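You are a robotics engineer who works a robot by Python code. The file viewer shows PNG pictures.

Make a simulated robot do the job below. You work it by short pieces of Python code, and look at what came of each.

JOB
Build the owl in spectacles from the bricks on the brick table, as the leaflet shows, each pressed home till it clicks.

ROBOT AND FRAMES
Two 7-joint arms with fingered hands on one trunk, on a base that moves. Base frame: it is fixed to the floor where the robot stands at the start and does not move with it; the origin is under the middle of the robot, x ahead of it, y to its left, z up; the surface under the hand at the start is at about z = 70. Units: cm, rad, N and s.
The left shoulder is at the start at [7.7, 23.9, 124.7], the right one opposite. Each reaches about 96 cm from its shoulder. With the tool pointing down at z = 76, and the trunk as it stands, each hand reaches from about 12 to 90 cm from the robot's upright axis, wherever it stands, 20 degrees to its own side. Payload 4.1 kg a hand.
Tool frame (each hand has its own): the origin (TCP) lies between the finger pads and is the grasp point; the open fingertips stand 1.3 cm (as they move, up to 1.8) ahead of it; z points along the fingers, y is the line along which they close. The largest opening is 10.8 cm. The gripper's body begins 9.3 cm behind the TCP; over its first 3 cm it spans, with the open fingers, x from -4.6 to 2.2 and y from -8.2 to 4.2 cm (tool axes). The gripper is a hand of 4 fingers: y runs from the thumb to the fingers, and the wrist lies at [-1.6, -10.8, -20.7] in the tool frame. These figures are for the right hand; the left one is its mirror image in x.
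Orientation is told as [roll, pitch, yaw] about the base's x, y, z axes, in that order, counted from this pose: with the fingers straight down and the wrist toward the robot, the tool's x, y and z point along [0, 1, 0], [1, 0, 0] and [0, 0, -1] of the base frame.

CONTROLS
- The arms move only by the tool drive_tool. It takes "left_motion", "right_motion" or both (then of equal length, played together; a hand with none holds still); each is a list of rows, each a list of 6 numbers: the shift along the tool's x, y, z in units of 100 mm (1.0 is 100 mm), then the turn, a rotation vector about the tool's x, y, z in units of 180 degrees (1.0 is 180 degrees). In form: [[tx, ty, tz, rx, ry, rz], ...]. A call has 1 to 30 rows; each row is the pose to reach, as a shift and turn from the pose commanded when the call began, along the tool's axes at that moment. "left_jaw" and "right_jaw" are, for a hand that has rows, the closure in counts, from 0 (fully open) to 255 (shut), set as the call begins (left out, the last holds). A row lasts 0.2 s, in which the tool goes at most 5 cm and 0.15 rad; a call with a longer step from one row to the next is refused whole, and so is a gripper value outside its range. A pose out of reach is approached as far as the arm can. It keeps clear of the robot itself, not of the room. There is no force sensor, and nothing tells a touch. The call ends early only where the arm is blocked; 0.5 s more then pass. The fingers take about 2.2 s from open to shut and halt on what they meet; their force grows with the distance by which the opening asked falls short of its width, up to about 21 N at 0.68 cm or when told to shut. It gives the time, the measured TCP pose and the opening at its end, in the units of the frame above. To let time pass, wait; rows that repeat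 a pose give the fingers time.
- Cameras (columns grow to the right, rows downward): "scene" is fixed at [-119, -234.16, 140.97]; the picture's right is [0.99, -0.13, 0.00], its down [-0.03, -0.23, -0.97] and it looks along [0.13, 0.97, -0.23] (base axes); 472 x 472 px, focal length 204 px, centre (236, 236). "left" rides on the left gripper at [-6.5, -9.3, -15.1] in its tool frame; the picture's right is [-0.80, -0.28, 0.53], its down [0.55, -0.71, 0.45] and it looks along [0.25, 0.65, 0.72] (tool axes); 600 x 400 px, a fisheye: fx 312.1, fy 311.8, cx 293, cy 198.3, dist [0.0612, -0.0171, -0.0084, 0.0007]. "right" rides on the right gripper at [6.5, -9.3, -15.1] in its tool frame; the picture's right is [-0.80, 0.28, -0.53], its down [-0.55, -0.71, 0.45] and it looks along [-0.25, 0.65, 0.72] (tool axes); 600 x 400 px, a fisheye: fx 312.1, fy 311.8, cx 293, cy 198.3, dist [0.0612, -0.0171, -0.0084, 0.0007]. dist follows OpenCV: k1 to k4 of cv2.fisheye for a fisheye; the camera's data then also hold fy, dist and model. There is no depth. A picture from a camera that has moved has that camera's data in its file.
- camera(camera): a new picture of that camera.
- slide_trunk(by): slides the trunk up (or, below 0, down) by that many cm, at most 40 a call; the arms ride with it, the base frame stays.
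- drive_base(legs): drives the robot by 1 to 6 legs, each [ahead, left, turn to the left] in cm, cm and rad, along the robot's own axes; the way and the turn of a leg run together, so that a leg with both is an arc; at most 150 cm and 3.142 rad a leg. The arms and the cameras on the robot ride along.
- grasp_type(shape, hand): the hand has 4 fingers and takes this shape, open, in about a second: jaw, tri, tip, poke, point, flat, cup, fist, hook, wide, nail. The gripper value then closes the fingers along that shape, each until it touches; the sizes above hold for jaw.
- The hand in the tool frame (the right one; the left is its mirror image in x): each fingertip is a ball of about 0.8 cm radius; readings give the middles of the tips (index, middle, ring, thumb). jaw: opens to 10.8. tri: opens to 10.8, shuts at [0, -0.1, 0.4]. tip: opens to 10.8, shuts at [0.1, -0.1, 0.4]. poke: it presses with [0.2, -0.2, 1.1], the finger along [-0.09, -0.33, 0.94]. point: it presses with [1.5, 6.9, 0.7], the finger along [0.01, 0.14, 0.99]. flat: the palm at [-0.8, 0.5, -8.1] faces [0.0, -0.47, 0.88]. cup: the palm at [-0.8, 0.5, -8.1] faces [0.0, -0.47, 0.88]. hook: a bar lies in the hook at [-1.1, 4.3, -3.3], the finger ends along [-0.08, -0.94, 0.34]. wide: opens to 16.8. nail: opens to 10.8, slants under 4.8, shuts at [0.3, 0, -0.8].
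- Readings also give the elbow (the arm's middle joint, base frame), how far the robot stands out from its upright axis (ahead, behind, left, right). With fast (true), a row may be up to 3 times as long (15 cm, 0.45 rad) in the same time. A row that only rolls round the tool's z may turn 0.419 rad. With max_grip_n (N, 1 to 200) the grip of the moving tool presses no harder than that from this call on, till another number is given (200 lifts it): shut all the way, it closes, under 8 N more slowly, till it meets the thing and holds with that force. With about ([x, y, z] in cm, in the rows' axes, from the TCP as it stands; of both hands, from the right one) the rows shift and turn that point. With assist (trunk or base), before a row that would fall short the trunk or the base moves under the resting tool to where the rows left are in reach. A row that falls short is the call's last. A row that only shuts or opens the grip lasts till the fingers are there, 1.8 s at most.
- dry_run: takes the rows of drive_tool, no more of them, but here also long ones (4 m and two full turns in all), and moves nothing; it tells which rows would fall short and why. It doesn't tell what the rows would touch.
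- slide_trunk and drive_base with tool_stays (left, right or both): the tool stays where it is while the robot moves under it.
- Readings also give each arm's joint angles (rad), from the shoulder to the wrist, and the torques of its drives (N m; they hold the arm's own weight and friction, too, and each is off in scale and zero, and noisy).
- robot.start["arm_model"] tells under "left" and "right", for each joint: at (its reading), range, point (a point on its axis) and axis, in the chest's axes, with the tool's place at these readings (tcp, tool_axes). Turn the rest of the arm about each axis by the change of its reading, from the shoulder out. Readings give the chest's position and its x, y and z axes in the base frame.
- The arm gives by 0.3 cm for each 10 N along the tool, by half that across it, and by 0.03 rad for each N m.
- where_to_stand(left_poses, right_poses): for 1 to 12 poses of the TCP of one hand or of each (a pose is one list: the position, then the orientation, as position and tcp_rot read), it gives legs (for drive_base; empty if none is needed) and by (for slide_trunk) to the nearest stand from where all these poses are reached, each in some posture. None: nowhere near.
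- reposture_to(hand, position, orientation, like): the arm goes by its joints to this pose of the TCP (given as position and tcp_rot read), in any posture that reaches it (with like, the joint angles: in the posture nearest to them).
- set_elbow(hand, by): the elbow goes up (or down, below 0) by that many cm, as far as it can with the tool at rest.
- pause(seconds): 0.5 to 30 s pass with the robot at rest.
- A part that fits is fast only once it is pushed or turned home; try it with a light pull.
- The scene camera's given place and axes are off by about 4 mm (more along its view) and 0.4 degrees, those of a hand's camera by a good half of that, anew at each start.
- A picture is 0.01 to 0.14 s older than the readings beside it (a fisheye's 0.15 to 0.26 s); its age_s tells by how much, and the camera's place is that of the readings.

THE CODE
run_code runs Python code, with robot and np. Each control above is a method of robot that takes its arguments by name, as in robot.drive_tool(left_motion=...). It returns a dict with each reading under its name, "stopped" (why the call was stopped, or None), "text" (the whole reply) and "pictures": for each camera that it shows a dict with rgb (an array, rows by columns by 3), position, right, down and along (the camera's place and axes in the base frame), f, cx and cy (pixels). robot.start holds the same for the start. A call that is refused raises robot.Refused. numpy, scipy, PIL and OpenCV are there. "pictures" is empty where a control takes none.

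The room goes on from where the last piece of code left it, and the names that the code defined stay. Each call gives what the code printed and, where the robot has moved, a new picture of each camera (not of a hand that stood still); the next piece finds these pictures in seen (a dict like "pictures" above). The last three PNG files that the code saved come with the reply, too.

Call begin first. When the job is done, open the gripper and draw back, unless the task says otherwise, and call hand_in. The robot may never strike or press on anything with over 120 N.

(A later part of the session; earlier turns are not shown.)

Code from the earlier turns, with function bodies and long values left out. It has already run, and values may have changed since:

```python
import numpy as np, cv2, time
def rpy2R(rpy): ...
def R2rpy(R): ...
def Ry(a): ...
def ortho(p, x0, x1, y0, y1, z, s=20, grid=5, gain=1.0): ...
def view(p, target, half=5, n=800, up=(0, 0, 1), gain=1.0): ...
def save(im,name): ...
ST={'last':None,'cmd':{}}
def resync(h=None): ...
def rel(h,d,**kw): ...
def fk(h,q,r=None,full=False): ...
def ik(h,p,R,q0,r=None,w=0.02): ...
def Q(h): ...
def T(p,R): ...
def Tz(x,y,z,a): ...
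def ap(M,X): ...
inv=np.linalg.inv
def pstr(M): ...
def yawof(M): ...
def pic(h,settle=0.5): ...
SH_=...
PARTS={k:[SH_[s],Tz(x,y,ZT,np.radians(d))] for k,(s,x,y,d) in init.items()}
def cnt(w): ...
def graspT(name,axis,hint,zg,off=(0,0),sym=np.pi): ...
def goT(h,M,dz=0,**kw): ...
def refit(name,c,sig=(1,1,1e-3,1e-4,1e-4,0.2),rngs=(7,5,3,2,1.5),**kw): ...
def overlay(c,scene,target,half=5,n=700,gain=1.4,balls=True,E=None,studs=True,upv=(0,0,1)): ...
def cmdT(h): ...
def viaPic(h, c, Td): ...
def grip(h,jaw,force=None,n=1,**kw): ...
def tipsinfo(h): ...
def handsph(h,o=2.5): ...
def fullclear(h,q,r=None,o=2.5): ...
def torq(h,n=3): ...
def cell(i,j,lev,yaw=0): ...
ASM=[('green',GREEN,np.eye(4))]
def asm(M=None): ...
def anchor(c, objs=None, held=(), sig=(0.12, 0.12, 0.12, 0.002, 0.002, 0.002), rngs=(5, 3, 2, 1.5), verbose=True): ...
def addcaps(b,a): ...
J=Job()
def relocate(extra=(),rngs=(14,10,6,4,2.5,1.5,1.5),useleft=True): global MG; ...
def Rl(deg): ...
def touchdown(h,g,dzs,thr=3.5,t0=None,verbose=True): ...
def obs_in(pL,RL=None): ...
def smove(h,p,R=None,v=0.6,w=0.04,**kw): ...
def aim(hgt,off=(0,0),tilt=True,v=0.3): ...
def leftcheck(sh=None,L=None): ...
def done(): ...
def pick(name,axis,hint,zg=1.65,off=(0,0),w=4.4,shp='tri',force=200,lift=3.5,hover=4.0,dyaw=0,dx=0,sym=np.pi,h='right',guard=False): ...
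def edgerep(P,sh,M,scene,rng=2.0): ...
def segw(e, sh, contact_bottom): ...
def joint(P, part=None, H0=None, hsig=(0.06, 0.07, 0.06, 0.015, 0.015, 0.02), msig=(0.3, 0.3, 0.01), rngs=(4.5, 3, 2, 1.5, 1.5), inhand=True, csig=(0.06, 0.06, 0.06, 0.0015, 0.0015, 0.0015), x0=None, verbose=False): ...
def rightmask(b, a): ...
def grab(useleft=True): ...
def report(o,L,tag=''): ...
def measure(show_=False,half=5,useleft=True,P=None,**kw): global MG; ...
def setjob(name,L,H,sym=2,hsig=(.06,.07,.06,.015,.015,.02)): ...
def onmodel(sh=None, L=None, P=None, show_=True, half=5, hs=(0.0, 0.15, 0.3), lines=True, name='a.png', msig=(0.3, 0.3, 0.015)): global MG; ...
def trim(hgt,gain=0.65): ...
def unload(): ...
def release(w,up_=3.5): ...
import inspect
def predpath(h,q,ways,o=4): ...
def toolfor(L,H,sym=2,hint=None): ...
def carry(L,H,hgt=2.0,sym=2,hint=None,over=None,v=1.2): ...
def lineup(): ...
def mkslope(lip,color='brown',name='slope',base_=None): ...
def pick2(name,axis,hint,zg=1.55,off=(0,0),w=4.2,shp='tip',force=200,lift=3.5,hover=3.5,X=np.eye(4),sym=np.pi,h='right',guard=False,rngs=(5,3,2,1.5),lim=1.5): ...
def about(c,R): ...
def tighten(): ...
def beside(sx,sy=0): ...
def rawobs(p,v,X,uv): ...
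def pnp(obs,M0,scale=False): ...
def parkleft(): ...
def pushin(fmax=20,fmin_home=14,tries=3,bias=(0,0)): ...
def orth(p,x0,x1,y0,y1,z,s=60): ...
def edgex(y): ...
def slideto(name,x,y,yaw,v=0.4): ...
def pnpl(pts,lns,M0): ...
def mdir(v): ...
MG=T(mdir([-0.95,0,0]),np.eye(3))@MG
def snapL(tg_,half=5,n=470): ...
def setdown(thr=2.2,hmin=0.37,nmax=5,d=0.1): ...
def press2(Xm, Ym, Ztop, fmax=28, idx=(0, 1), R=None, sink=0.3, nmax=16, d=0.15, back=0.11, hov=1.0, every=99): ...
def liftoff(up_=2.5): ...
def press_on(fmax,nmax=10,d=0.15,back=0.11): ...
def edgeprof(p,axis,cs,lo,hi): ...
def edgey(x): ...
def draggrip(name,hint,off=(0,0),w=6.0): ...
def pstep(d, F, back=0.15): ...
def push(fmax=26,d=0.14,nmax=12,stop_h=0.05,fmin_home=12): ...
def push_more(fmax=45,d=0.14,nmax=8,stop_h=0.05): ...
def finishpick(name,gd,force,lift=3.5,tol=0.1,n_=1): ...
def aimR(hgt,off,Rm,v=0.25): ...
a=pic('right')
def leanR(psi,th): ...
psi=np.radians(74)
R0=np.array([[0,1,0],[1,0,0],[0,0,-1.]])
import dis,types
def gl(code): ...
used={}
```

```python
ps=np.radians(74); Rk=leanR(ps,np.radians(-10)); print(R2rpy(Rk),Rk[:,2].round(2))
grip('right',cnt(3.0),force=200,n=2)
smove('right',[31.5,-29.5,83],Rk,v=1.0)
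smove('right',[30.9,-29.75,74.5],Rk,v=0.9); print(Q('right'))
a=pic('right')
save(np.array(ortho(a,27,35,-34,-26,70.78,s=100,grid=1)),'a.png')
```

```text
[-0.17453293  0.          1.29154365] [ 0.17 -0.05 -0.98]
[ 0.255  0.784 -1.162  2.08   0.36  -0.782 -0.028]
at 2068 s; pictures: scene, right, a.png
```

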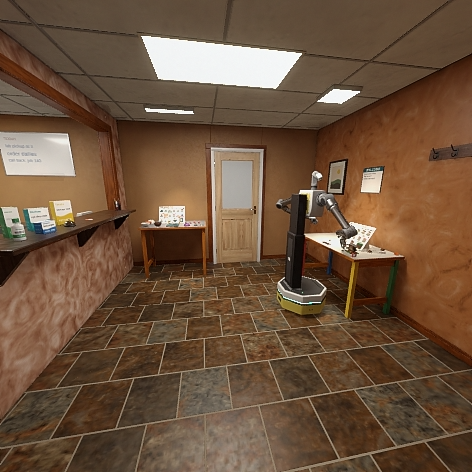

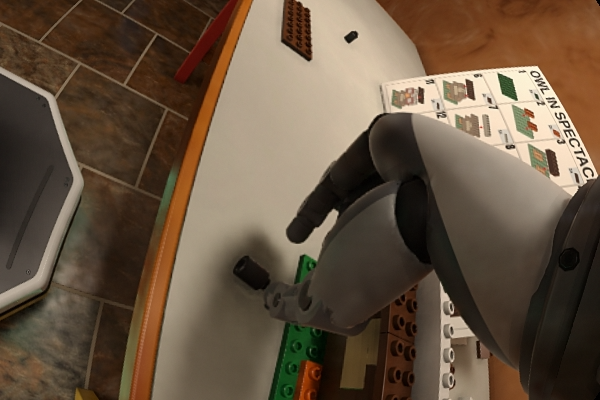

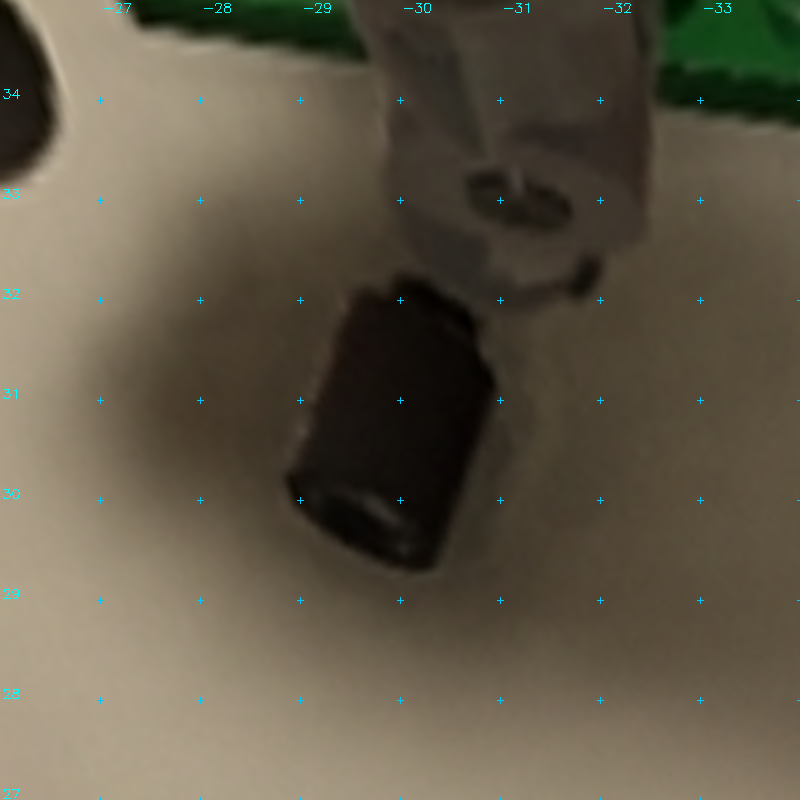

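```python
def tipT(c,R): return T(np.array(c,float)-R@np.array([0,-0.1,0.4]),R)
Rk=leanR(np.radians(70),np.radians(-10))
g=viaPic('right',a,tipT([30.7,-29.93,70.9],Rk))
smove('right',g[:3,3]+[0,0,0.5],g[:3,:3],v=0.6)
dz,t0=touchdown('right',g,np.arange(0.25,-0.4,-0.1),thr=2.5); goT('right',g,dz+0.05,quiet=True)
b=pic('right'); print(ap(b['T'],np.array([0,-0.1,0.4])).round(2))
grip('right',255,force=3,n=3); grip('right',255,force=6,n=3); tipsinfo('right')
zt=ST['cmd']['right'][0][2]; smove('right',ST['cmd']['right'][0]+[0,0,1.0],v=0.3)
c=pic('right'); tipsinfo('right')
save(np.hstack([view(p,p['T'][:3,3],4,600,gain=2)['rgb'] for p in (b,c)]),'a.png')
```

```text
touch 0.25:71.78/0.4 0.15:71.58/0.7 0.05:71.55/0.8 -0.05:71.40/1.0 -0.15:71.33/2.0 -0.25:71.34/7.1
[ 30.76 -29.72  71.02]
w 0.94 [[0.03, 1.13, 0.54], [-0.86, -0.31, -6.25], [-2.72, -0.53, -7.05], [0.0, -1.62, 0.28]]
w 0.96 [[0.03, 1.13, 0.54], [-0.86, -0.31, -6.25], [-2.84, -0.55, -7.13], [0.0, -1.62, 0.28]]
at 2081 s; pictures: scene, right, a.png
```

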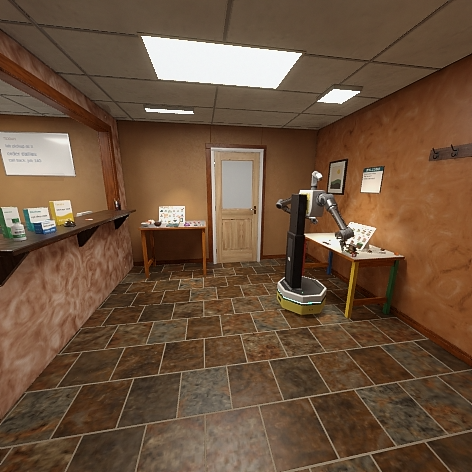

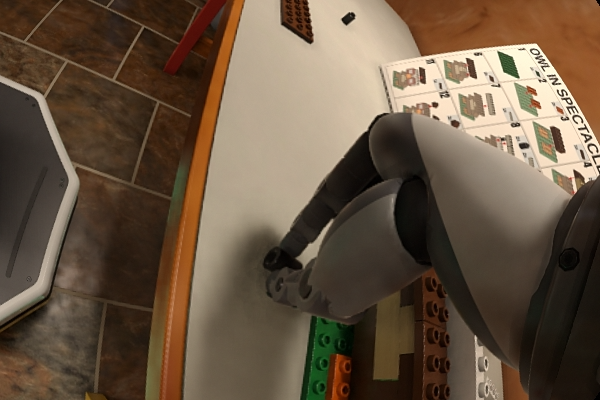

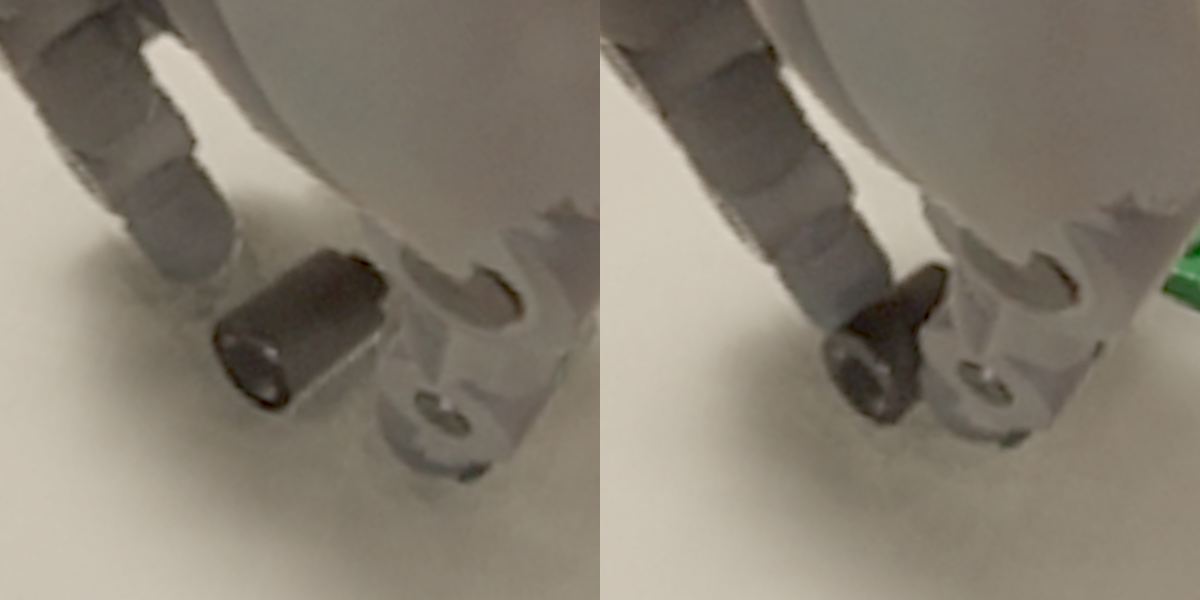

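```python
smove('right',[30.7,-19,zt+1.0],v=0.7)
Rk=leanR(0.2,np.radians(-10))
smove('right',[35,-12,zt+1.0],Rk,v=0.7,w=0.06); tipsinfo('right'); print(Q('right'))
g=T([35,-12,zt],Rk); dz,t0=touchdown('right',g,np.arange(0.4,-0.4,-0.1),thr=2.0)
grip('right',cnt(1.9),n=2); grip('right',cnt(3.0),n=2)
smove('right',[35,-12,74.5],v=0.6)
a=pic('right')
save(np.array(ortho(a,31,39,-16,-8,70.78,s=100,grid=1)),'a.png')
```

```text
w 0.96 [[0.03, 1.13, 0.54], [-0.86, -0.31, -6.25], [-2.84, -0.55, -7.13], [0.0, -1.62, 0.28]]
[ 0.169 -0.012 -1.086  1.513 -0.487 -1.347  0.949]
touch 0.40:71.78/0.2 0.30:71.77/0.4 0.20:71.71/0.3 0.10:71.46/0.1 0.00:71.40/2.7
at 2101 s; pictures: scene, right, a.png
```

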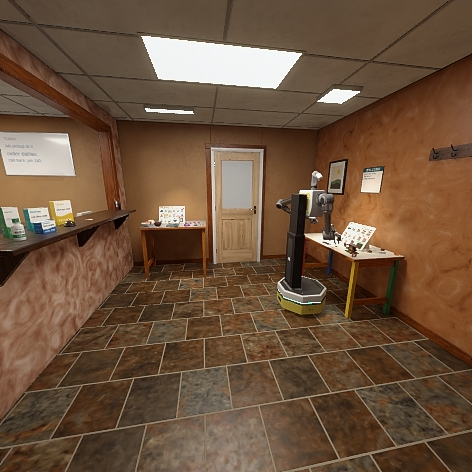

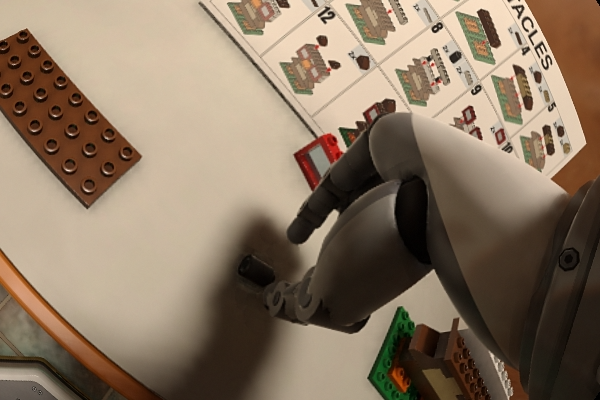

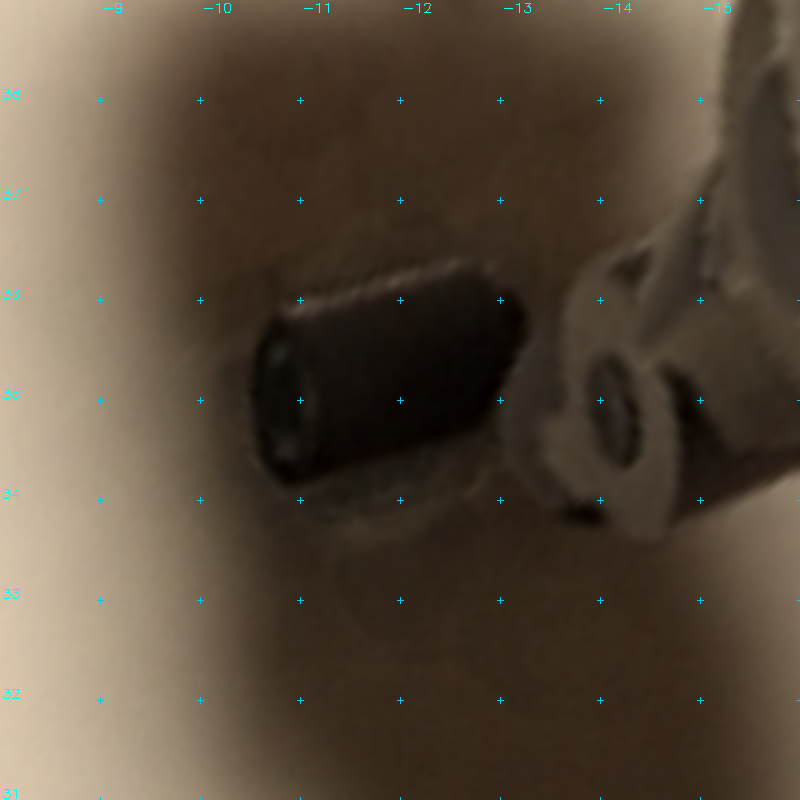

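```python
def boxdist(X,sh,M):
    Y=ap(inv(M),X); lo=sh.V.min(0); hi=sh.V.max(0)+[0,0,0.4]; d=np.maximum(np.maximum(lo-Y,Y-hi),0); return np.linalg.norm(d,axis=1)
def modelclear(h,M,o=1.5,skip=(),zmax=-2.5):
    C,r=handsph(h,o); k=C[:,2]<zmax; X=ap(M,C[k]); r=r[k]
    objs=[(n,s,MG@L) for n,s,L in ASM]+[(n,s,P_) for n,(s,P_) in PARTS.items() if n not in skip]
    ds=[((boxdist(X,s,P_)-r).min(),n) for n,s,P_ in objs]; return round(float(min(ds)[0]),1),min(ds)[1],round(float((X[:,2]-r).min()-70),1)
print(np.c_[handsph('right',1.5)].round(1))
Rk=leanR(0.27,np.radians(35)); gd=tipT([35.31,-11.96,70.9],Rk); print(modelclear('right',gd,skip=('kA',)))
Re=leanR(0.27,np.radians(-55)); ge=tipT([29.5,-21,71.15],Re); print(modelclear('right',ge,skip=('kA',)))
predpath('right',Q('right'),[(gd[:3,3]+[0,0,3],Rk),(gd[:3,3],Rk),([32,-15,75],leanR(0.27,0)),(ge[:3,3]+[0,0,2],Re),(ge[:3,3],Re)])
```

```text
[[  0.    2.3   0.4   1. ]
 [  0.   -2.3   0.3   1.1]
 [  0.    3.   -3.    2. ]
 [  0.   -3.   -3.    1.6]
 [  0.    3.   -7.    2.4]
 [ -2.8   2.5  -7.    2.3]
 [ -0.5  -4.   -7.    2.6]
 [ -1.3  -1.  -11.    3.8]
 [ -1.3  -5.  -14.    3.8]
 [ -1.5  -8.  -17.    4. ]
 [  6.5  -9.8 -16.    2. ]
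 [  3.5  -8.  -15.5   1.2]]
(2.4, 'wA', 1.7)
(8.3, 'green', 1.1)
[ 35.5 -12.2  74.2] [ 0.09  0.25 -0.87  1.76  0.23 -0.76  0.86] 0.0 [10.1 20.  43.3 83.8]
[ 35.5 -12.2  71.2] [ 0.08  0.24 -0.88  1.66  0.24 -0.67  0.83] 0.0 [ 8.9 21.2 43.3 82.8]
[ 32 -15  75] [ 0.05  0.13 -1.02  1.81 -0.36 -1.26  0.83] 0.0 [14.2 23.7 47.2 84. ]
[ 29.5 -20.7  73.4] [ 0.15 -0.01 -1.32  1.31 -0.89 -1.74  0.75] 0.0 [16.2 28.1 50.4 76.8]
[ 29.5 -20.7  71.4] [ 0.15 -0.02 -1.33  1.23 -0.88 -1.71  0.8 ] 0.0 [15.9 29.  50.4 74.9]
at 2101 s; pictures: none, as the robot has not moved
```

```python
smove('right',gd[:3,3]+[0,0,3.0],Rk,v=0.8,w=0.06)
a=pic('right'); g=viaPic('right',a,gd)
smove('right',g[:3,3]+[0,0,0.6],g[:3,:3],v=0.6)
dz,t0=touchdown('right',g,np.arange(0.35,-0.4,-0.1),thr=2.5); goT('right',g,dz+0.05,quiet=True)
b=pic('right'); cpt=ap(b['T'],np.array([0,-0.1,0.4])); print(cpt.round(2))
axd=np.array([np.cos(np.radians(-74.5)),np.sin(np.radians(-74.5)),0]); Mk=T([35.0,-10.85,70.78],np.c_[np.cross([0,0,1],axd),[0,0,1],axd]); 
H=inv(b['T'])@Mk; print(np.linalg.det(Mk[:3,:3]),pstr(H))
grip('right',255,force=3,n=3); grip('right',255,force=7,n=3); tipsinfo('right')
smove('right',ST['cmd']['right'][0]+[0,0,2.0],v=0.4)
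c=pic('right'); tipsinfo('right')
save(np.hstack([overlay(p,[(SH_['blk'],p['T']@H)],p['T'][:3,3],4,600,gain=2.4) for p in (b,c)]),'a.png')
```

```text
touch 0.35:71.56/-0.4 0.25:71.46/-0.3 0.15:71.47/2.7
[ 35.32 -11.93  71.2 ]
0.9999999999999999 [0.680 -0.119 1.387 | -124.9 -0.1 89.88]
w 0.96 [[0.16, 1.12, 0.4], [-0.93, -0.35, -6.27], [-2.71, -0.39, -7.02], [-0.02, -1.55, 0.25]]
w 0.96 [[0.26, 1.21, 0.48], [-0.96, -0.27, -6.34], [-2.71, -0.39, -7.02], [-0.03, -1.37, 0.28]]
at 2115 s; pictures: scene, right, a.png
```

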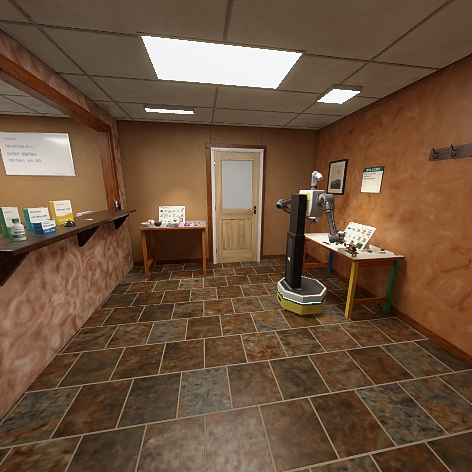

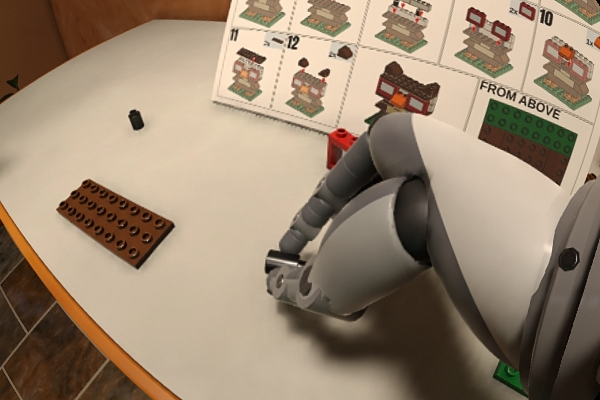

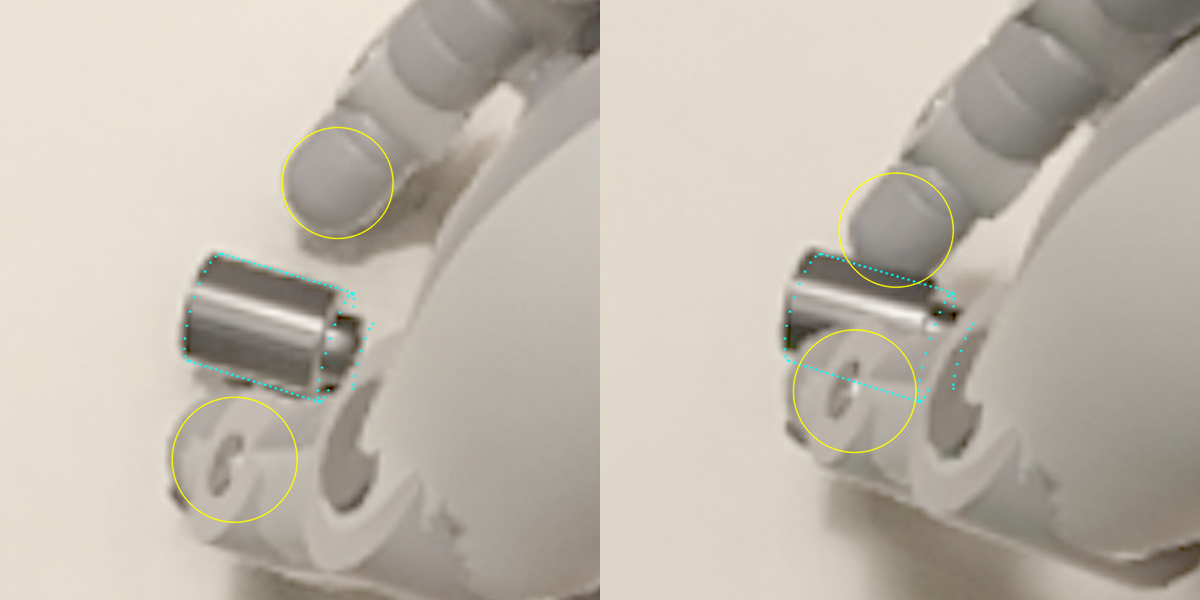

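```python
smove('right',[33,-14,73.6],leanR(0.27,np.radians(0)),v=0.5,w=0.04); tipsinfo('right')
smove('right',[30,-19,73.2],leanR(0.27,np.radians(-55)),v=0.5,w=0.04); tipsinfo('right'); print(Q('right'))
a=pic('right'); Mk=a['T']@H; print(pstr(Mk))
save(overlay(a,[(SH_['blk'],Mk)],a['T'][:3,3],4,700,gain=2.0),'a.png')
```

```text
w 0.96 [[0.26, 1.21, 0.48], [-0.96, -0.27, -6.34], [-2.71, -0.39, -7.02], [-0.03, -1.37, 0.28]]
w 0.96 [[0.26, 1.21, 0.48], [-0.96, -0.27, -6.34], [-2.71, -0.39, -7.02], [-0.03, -1.37, 0.28]]
[ 0.3   -0.024 -1.487  1.267 -0.665 -1.862  0.871]
[30.348 -19.486 71.738 | 0.1 0.2 15.37]
at 2125 s; pictures: scene, right, a.png
```

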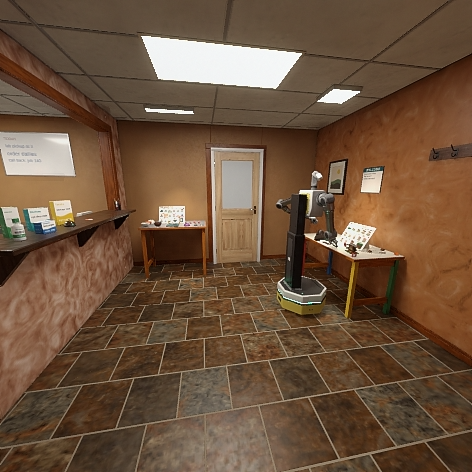

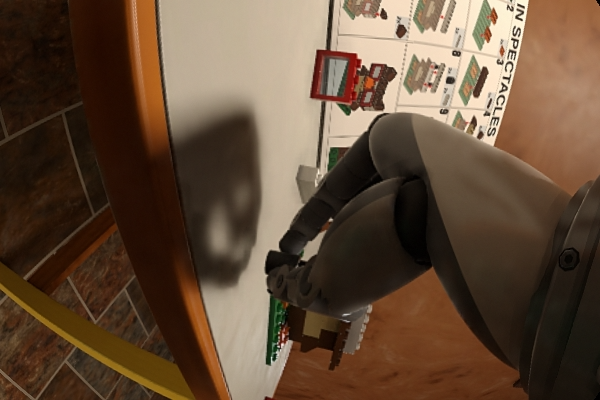

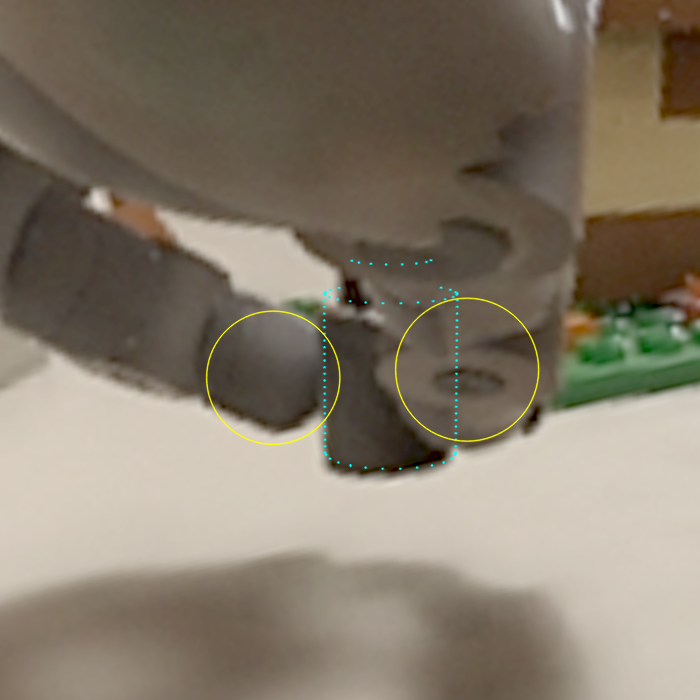

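```python
g=cmdT('right'); g[2,3]-=1.6
smove('right',g[:3,3]+[0,0,0.5],v=0.3)
dz,t0=touchdown('right',g,np.arange(0.35,-0.4,-0.1),thr=2.5)
b=pic('right'); print(pstr(b['T']@H))
grip('right',cnt(1.9),n=2); grip('right',cnt(3.2),n=2)
c=pic('right')
smove('right',ST['cmd']['right'][0]-ST['cmd']['right'][1][:,2]*2+[0,0,2],v=0.5)
d_=pic('right')
save(np.hstack([overlay(p,[(SH_['blk'],b['T']@H)],b['T'][:3,3],4,500,gain=2.0) for p in (b,c,d_)]),'a.png')
```

```text
touch 0.35:71.86/-0.1 0.25:71.79/-0.2 0.15:71.66/-0.1 0.05:71.59/-0.2 -0.05:71.54/0.9 -0.15:71.36/3.7
[30.292 -19.484 70.044 | 0.1 0.1 15.40]
at 2139 s; pictures: scene, right, a.png
```

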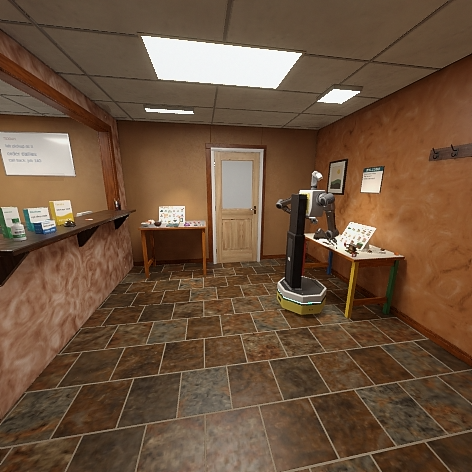

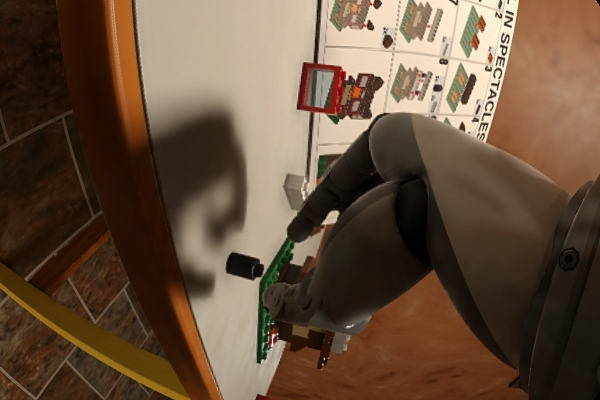

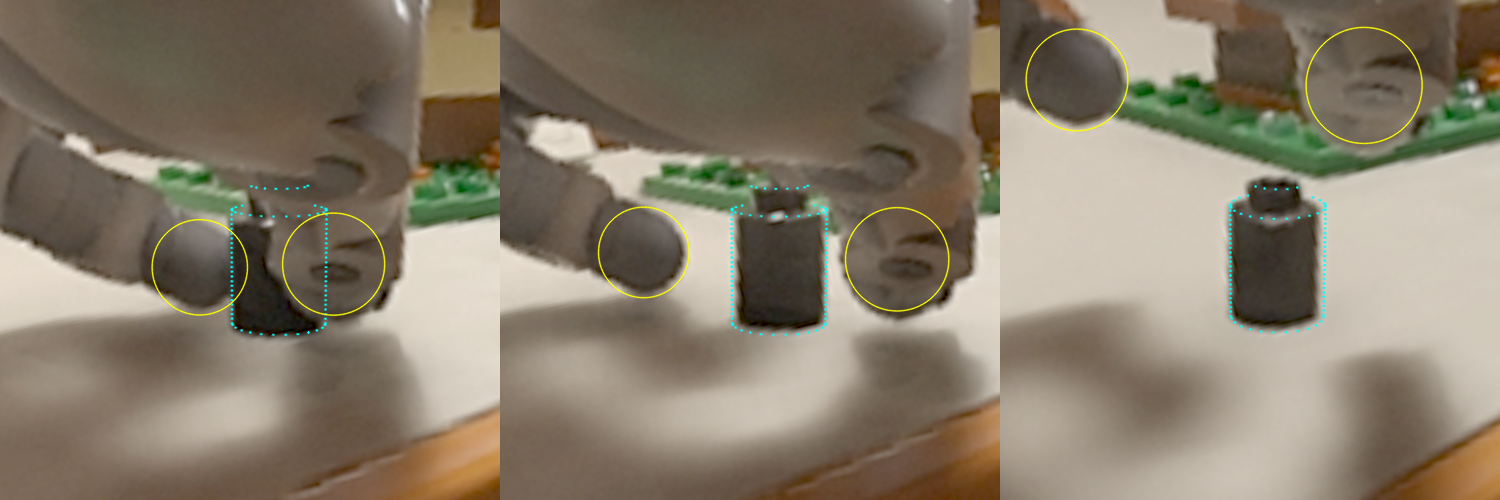

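```python
PARTS['kA'][1]=Tz(30.3,-19.5,70,1.2-np.pi/2); refit('kA',d_,rngs=(3,2,1.5))
smove('right',[30.5,-19,78],leanR(0.5,0),v=0.8,w=0.07)
smove('right',[30.3,-19.5,74.6],leanR(1.2,0),v=0.8,w=0.07); print(Q('right'))
grip('right',cnt(2.8),force=200,n=2)
a=pic('right'); refit('kA',a,rngs=(4,3,2,1.5))
gd=graspT('kA','y',1.2,1.85)@T([0.1,0.05,0],np.eye(3)); print(modelclear('right',gd,skip=('kA',)))
g=viaPic('right',a,gd); smove('right',g[:3,3],g[:3,:3],v=0.5)
b=pic('right'); refit('kA',b,rngs=(3,2,1.5)); print(pstr(inv(b['T'])@PARTS['kA'][1]))
save(np.hstack([overlay(p,[tuple(PARTS['kA'])],PARTS['kA'][1][:3,3]+[0,0,1],3,700,gain=2.0) for p in (a,b)]),'a.png')
```

```text
fit [30.430 -19.542 70.000 | -0.0 0.0 -21.25] n 54 med 0.14 sd [0.025 0.027 0.001 0.    0.    0.   ]
[ 0.517  0.637 -1.417  1.986  0.342 -0.805  0.407]
fit [30.434 -19.495 70.000 | -0.0 -0.0 -21.25] n 38 med 0.16 sd [0.016 0.014 0.001 0.    0.    0.   ]
(6.0, 'pB', 2.8)
fit [30.431 -19.516 70.000 | -0.0 -0.0 -21.25] n 39 med 0.24 sd [0.016 0.018 0.001 0.    0.    0.   ]
[0.026 -0.011 1.895 | 179.8 -0.2 -179.93]
at 2147 s; pictures: scene, right, a.png
```

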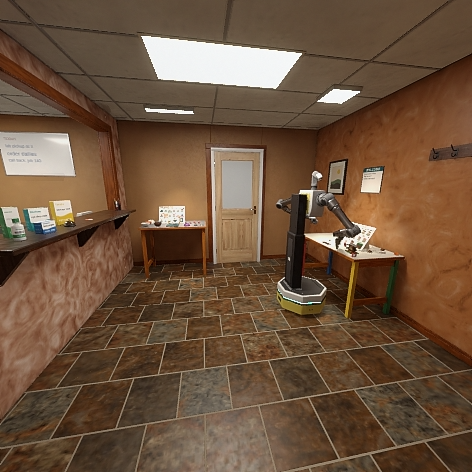

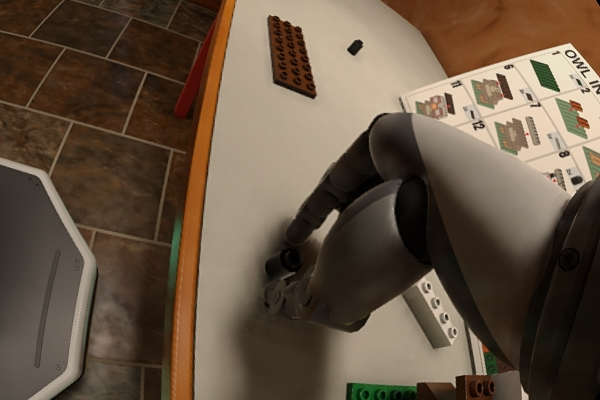

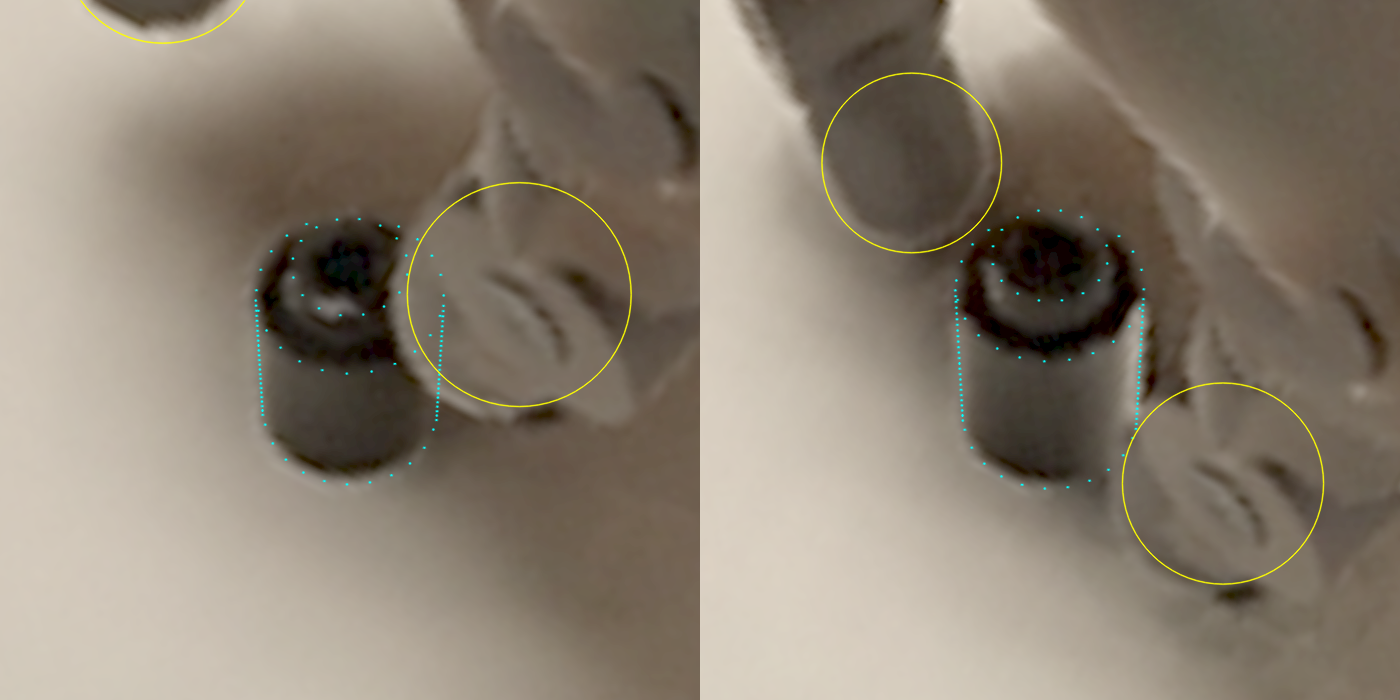

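```python
def centre_round(name,want=(-0.12,-0.1,1.87),n=5):
    for i in range(n):
        b=pic('right'); refit(name,b,rngs=(3,2,1.5),verbose=False); Hh=inv(b['T'])@PARTS[name][1]; e=Hh[:3,3]-want; print(Hh[:3,3].round(2))
        if abs(e[0])<0.045 and abs(e[1])<0.12 and abs(e[2])<0.1: break
        rel('right',b['T'][:3,:3]@(e*0.9),quiet=True)
    return Hh
H=centre_round('kA')
grip('right',255,force=3,n=3); grip('right',255,force=7,n=3); tipsinfo('right')
smove('right',ST['cmd']['right'][0]+[0,0,2],v=0.5)
a=pic('right'); tipsinfo('right')
save(overlay(a,[(SH_['blk'],a['T']@H)],a['T'][:3,3]+[0,0,-0.8],3,700,gain=2.4),'a.png')
```

```text
[0.04 0.01 1.89]
[-0.17 -0.15  1.86]
[-0.05 -0.23  1.63]
[-0.19 -0.05  2.  ]
[-0.16 -0.16  1.95]
w 1.23 [[0.08, 1.18, 0.37], [-0.91, -0.31, -6.18], [-2.68, -0.53, -7.07], [-0.03, -1.59, 0.32]]
w 1.23 [[0.08, 1.18, 0.37], [-0.87, -0.23, -6.28], [-2.68, -0.53, -7.07], [-0.03, -1.59, 0.32]]
at 2156 s; pictures: scene, right, a.png
```

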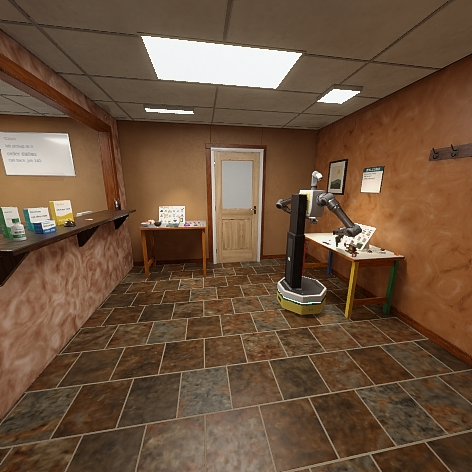

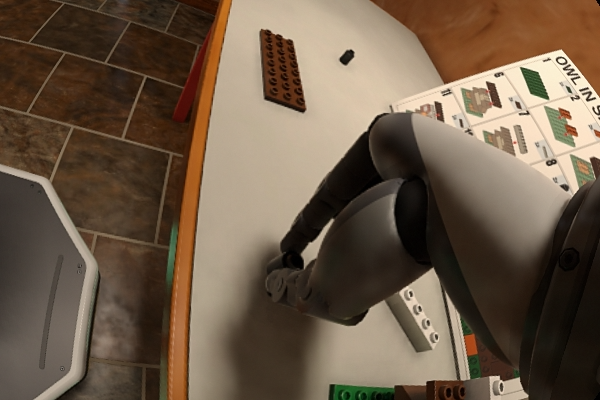

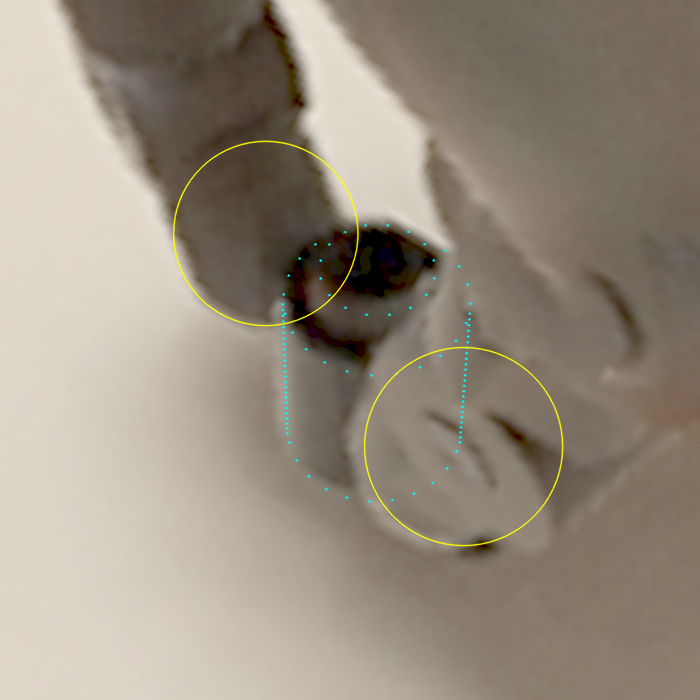

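```python
smove('right',[31,-21,83.5],v=1.0)
L=cell(1,2,12,np.radians(-2)); YM=yawof(MG)+np.pi/2
carry(Tz(0,-0.6,0,0)@L,H,hgt=2.6,sym=4,hint=YM+np.pi/2,over=3.6)
obs_in([37,-16.5,83.5])
setjob('kA',L,H,sym=4,hsig=(0.06,0.08,0.06,0.02,0.02,0.0005))
measure(); J.H0=J.H; J.hsig=(0.04,0.04,0.03,0.012,0.012,0.0005)
aim(1.5,off=(0,-0.35)); measure()
aim(0.7,off=(0,-0.2)); measure()
aim(0.56,off=(0,-0.04)); measure()
def showround(): save(np.hstack([overlay(p,asm()+[(J.sh,J.Mh)],J.Mh[:3,3]+[0,0,0.6],3,700,gain=2.4,balls=False,studs=True) for p in J.P]),'a.png')
showround()
```

```text
right [ 38.51 -29.25  82.2 ] [ 0.836  0.948 -1.466  2.059  0.939 -0.592  0.01 ]
left [ 36.98 -16.33  83.8 ] [-0.195  0.321 -0.724  1.712 -1.901 -0.436  2.063] [-8.4, 14.88, 92.29] [17.6 21.4 46.6 77.8]
   off [-0.08 -0.44  2.58] rot [ 0.1 -0.2 -0.2] | dH [-0.01  0.02 -0.02] [ 0.2 -0.  -0. ] | dG [0.03 0.01] 0.1 | zmax 0.8 n 26
   off [-0.13 -0.41  1.57] rot [-0.  -0.3 -0.2] | dH [ 0.02  0.04 -0.01] [0.  0.1 0. ] | dG [-0.05  0.04] 0.0 | zmax 0.9 n 41
   off [-0.04 -0.2   0.6 ] rot [0.  0.3 0.3] | dH [ 0.03  0.02 -0.01] [ 0.1 -0.1 -0. ] | dG [ 0.04 -0.04] 0.0 | zmax 0.5 n 33
   off [ 0.09 -0.02  0.7 ] rot [ 0.1 -0.2 -0.2] | dH [ 0.02  0.03 -0.01] [ 0.2 -0.1  0. ] | dG [0.02 0.01] 0.0 | zmax 0.8 n 36
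at 2175 s; pictures: scene, right, left, a.png
```

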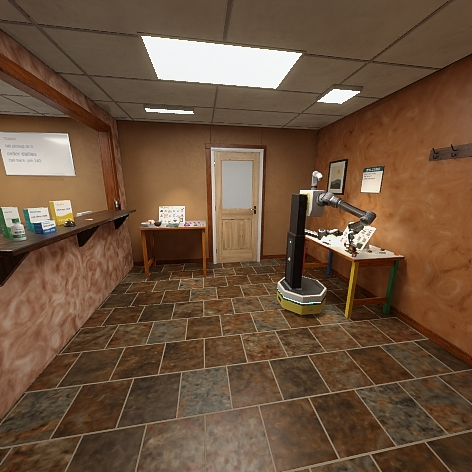

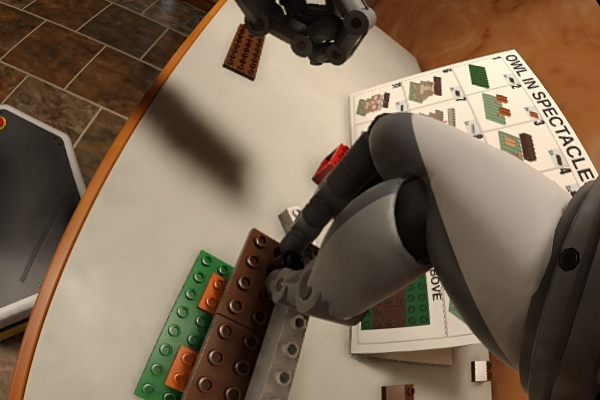

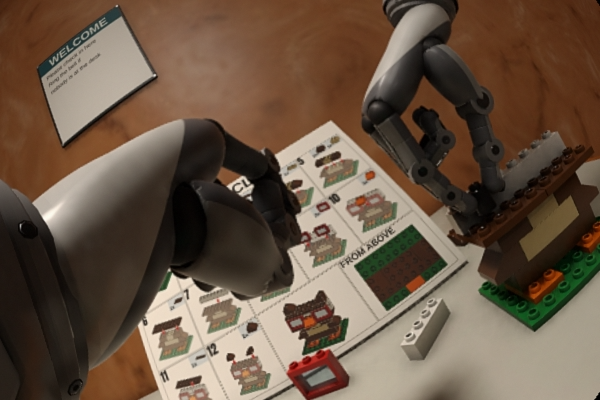

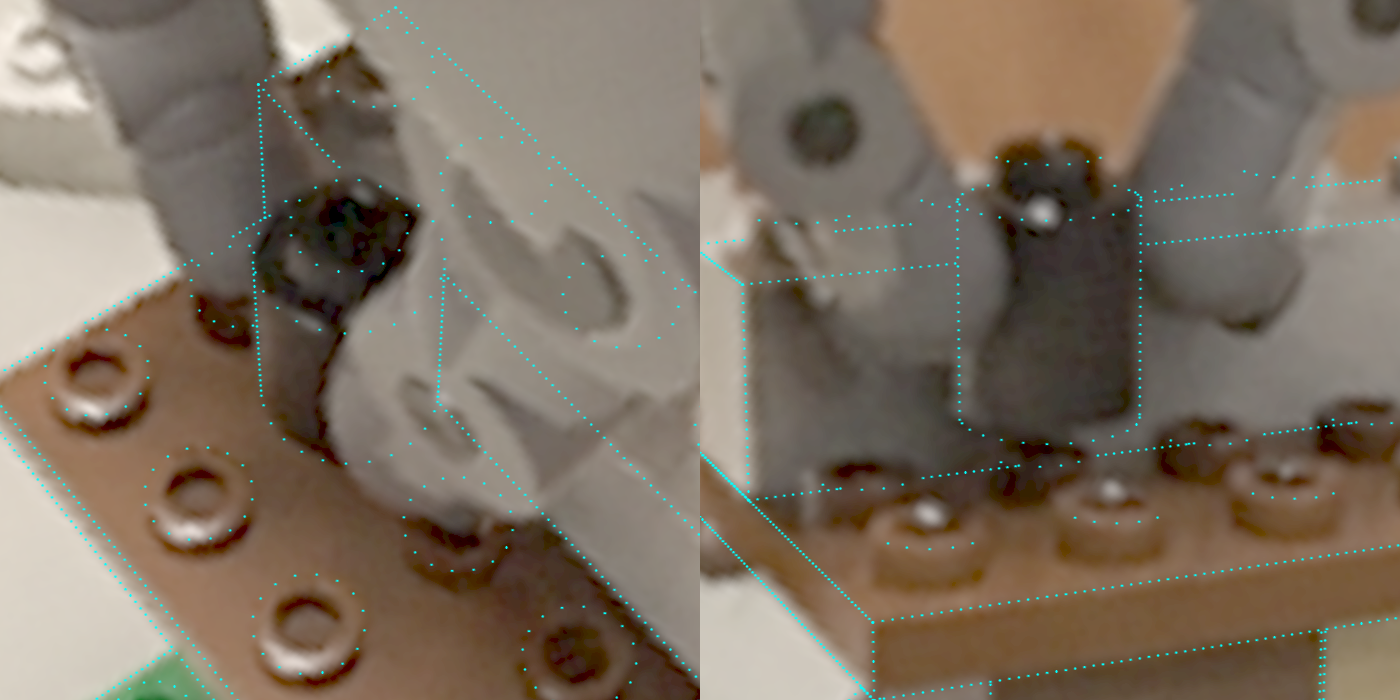

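```python
aim(0.5,off=(0.0,-0.01)); measure()
for i in range(3):
    if abs(J.err[0])>0.05 or J.err[1]<-0.07: aim(0.45,off=(0.25*J.err[0],-0.01)); measure()
J.t0=torq('right',3); J.F=np.zeros(3); J.hsig=(0.04,0.04,0.08,0.012,0.012,0.0005)
push_more(fmax=7.5,nmax=8,d=0.11,stop_h=-0.15)
showround()
```

```text
off [ 0.   -0.11  0.36] rot [-0.   0.3  0.3] | dH [0.02 0.01 0.  ] [ 0.1 -0.1  0. ] | dG [-0.  0.] -0.1 | zmax 1.0 n 31
   off [-0.06  0.05  0.49] rot [-0.2 -0.1 -0.2] | dH [ 0.02  0.   -0.  ] [ 0.  -0.1  0. ] | dG [0.   0.02] 0.0 | zmax 1.0 n 27
   off [-0.02  0.08  0.5 ] rot [ 0.3 -0.1 -0.2] | dH [ 0.02  0.01 -0.  ] [ 0.  -0.1  0. ] | dG [-0.01 -0.03] 0.1 | zmax 0.7 n 25
F [-0.  -0.1  0.2]   off [-0.01  0.08  0.41] rot [ 0.2 -0.1 -0.1] | dH [ 0.02  0.02 -0.03] [ 0.1 -0.1 -0. ] | dG [-0.02  0.02] -0.0 | zmax 0.8 n 23
F [ 0.5 -0.4 -0. ]   off [-0.   -0.01  0.26] rot [ 0.4 -0.2 -0.3] | dH [ 0.01  0.01 -0.01] [ 0.1 -0.1 -0. ] | dG [0.01 0.  ] 0.1 | zmax 0.4 n 23
F [ 0.1 -0.6  1.5]   off [-0.02  0.02  0.24] rot [ 0.4 -0.3 -0.2] | dH [ 0.01  0.02 -0.03] [ 0.1 -0.1 -0. ] | dG [-0.01  0.04] -0.1 | zmax 0.6 n 36
F [-0.6 -0.2  3.8]   off [-0.02  0.02  0.21] rot [ 0.5 -0.4 -0.2] | dH [ 0.    0.01 -0.02] [ 0.1 -0.  -0. ] | dG [ 0.02 -0.02] -0.0 | zmax 0.7 n 28
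F [-0.9 -0.2  4.5]   off [-0.02  0.01  0.08] rot [ 0.5 -0.5 -0.2] | dH [ 0.    0.01 -0.02] [ 0.1 -0.  -0. ] | dG [-0.03  0.02] 0.0 | zmax 0.6 n 36
F [-1.1 -0.2  5. ]   off [-0.02  0.01  0.04] rot [ 0.6 -0.5 -0.3] | dH [ 0.    0.   -0.01] [ 0. -0.  0.] | dG [-0.  0.] 0.0 | zmax 0.5 n 34
F [-1.  0.  5.]   off [-0.    0.01 -0.03] rot [ 0.6 -0.5 -0.2] | dH [ 0.    0.01 -0.01] [ 0.1 -0.1 -0. ] | dG [ 0.03 -0.04] 0.0 | zmax 0.7 n 28
F [-1.3 -0.4  5.8]   off [-0.02  0.01 -0.03] rot [ 0.6 -0.5 -0.3] | dH [-0.   -0.01 -0.02] [-0.1  0.   0. ] | dG [ 0.01 -0.  ] 0.0 | zmax 0.6 n 25
at 2196 s; pictures: scene, right, a.png
```

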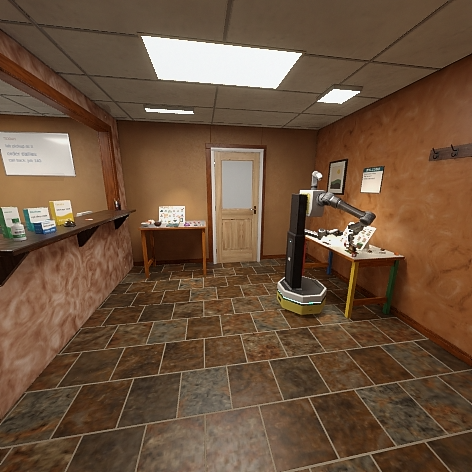

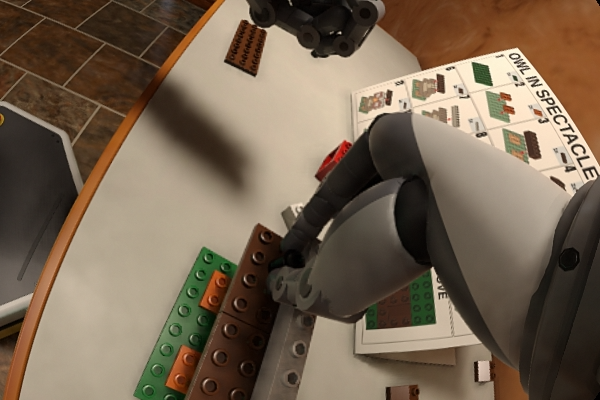

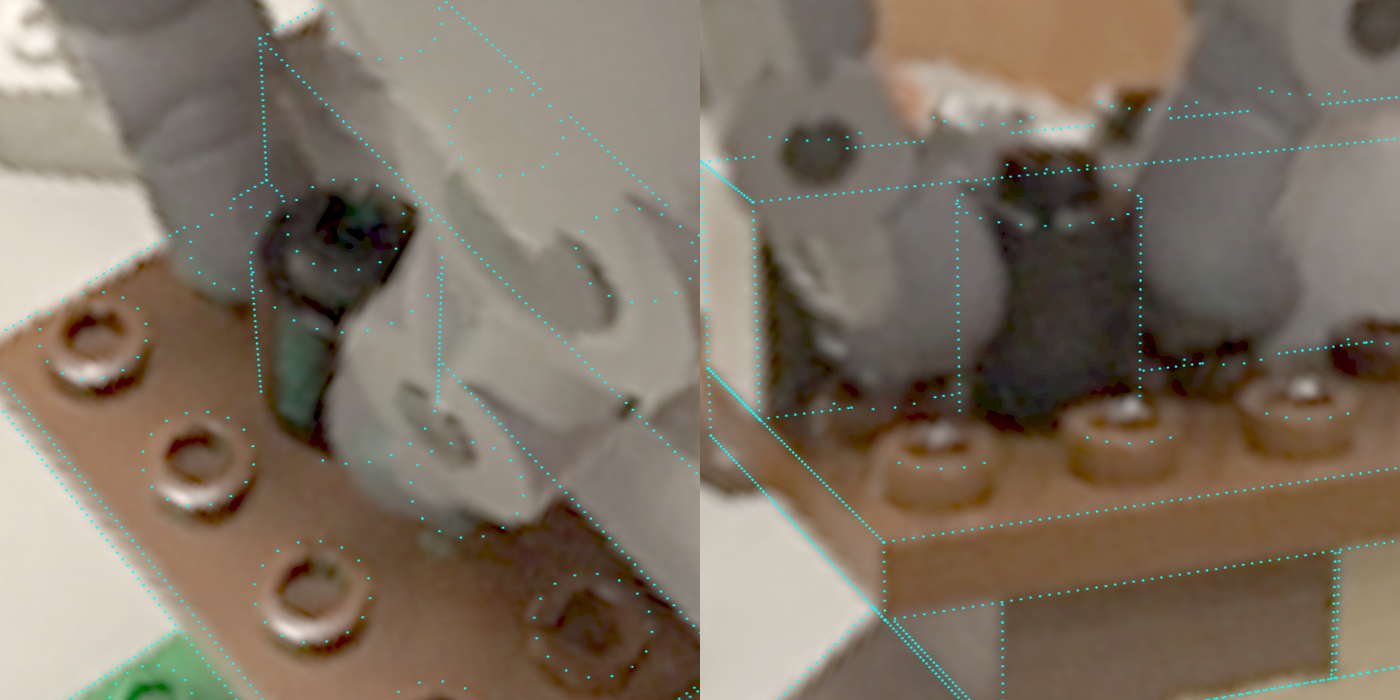

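```python
push_more(fmax=8,nmax=3,d=0.11,stop_h=-0.5)
unload(); grip('right',cnt(2.4),force=200,n=3); smove('right',ST['cmd']['right'][0]+mdir([0,-0.3,0])+[0,0,3],v=0.6)
a=pic('right'); b=addcaps(pic('left',0),a); aa=anchor(a,held=[(J.sh,MG@J.L)]); bb=anchor(b,held=[(J.sh,MG@J.L)])
save(np.hstack([overlay(p,asm()+[(J.sh,MG@J.L)],(MG@J.L)[:3,3]+[0,0,0.9],3,700,gain=2.0,balls=False,studs=True) for p in (aa,bb)]),'a.png')
```

```text
F [-2.3 -0.7  8.6]   off [-0.01  0.01 -0.01] rot [ 0.8 -0.4 -0.3] | dH [-0.    0.   -0.02] [-0. -0. -0.] | dG [0.01 0.  ] -0.0 | zmax 0.4 n 34
unloaded [0.2 0.4 1.4]
 anchor right shift at model [-0.002  0.03  -0.01 ] rot [-0.04 -0.09 -0.09] n 582 med 0.23
 anchor left shift at model [0.001 0.051 0.023] rot [0.02 0.08 0.06] n 1417 med 0.19
at 2206 s; pictures: scene, right, a.png
```

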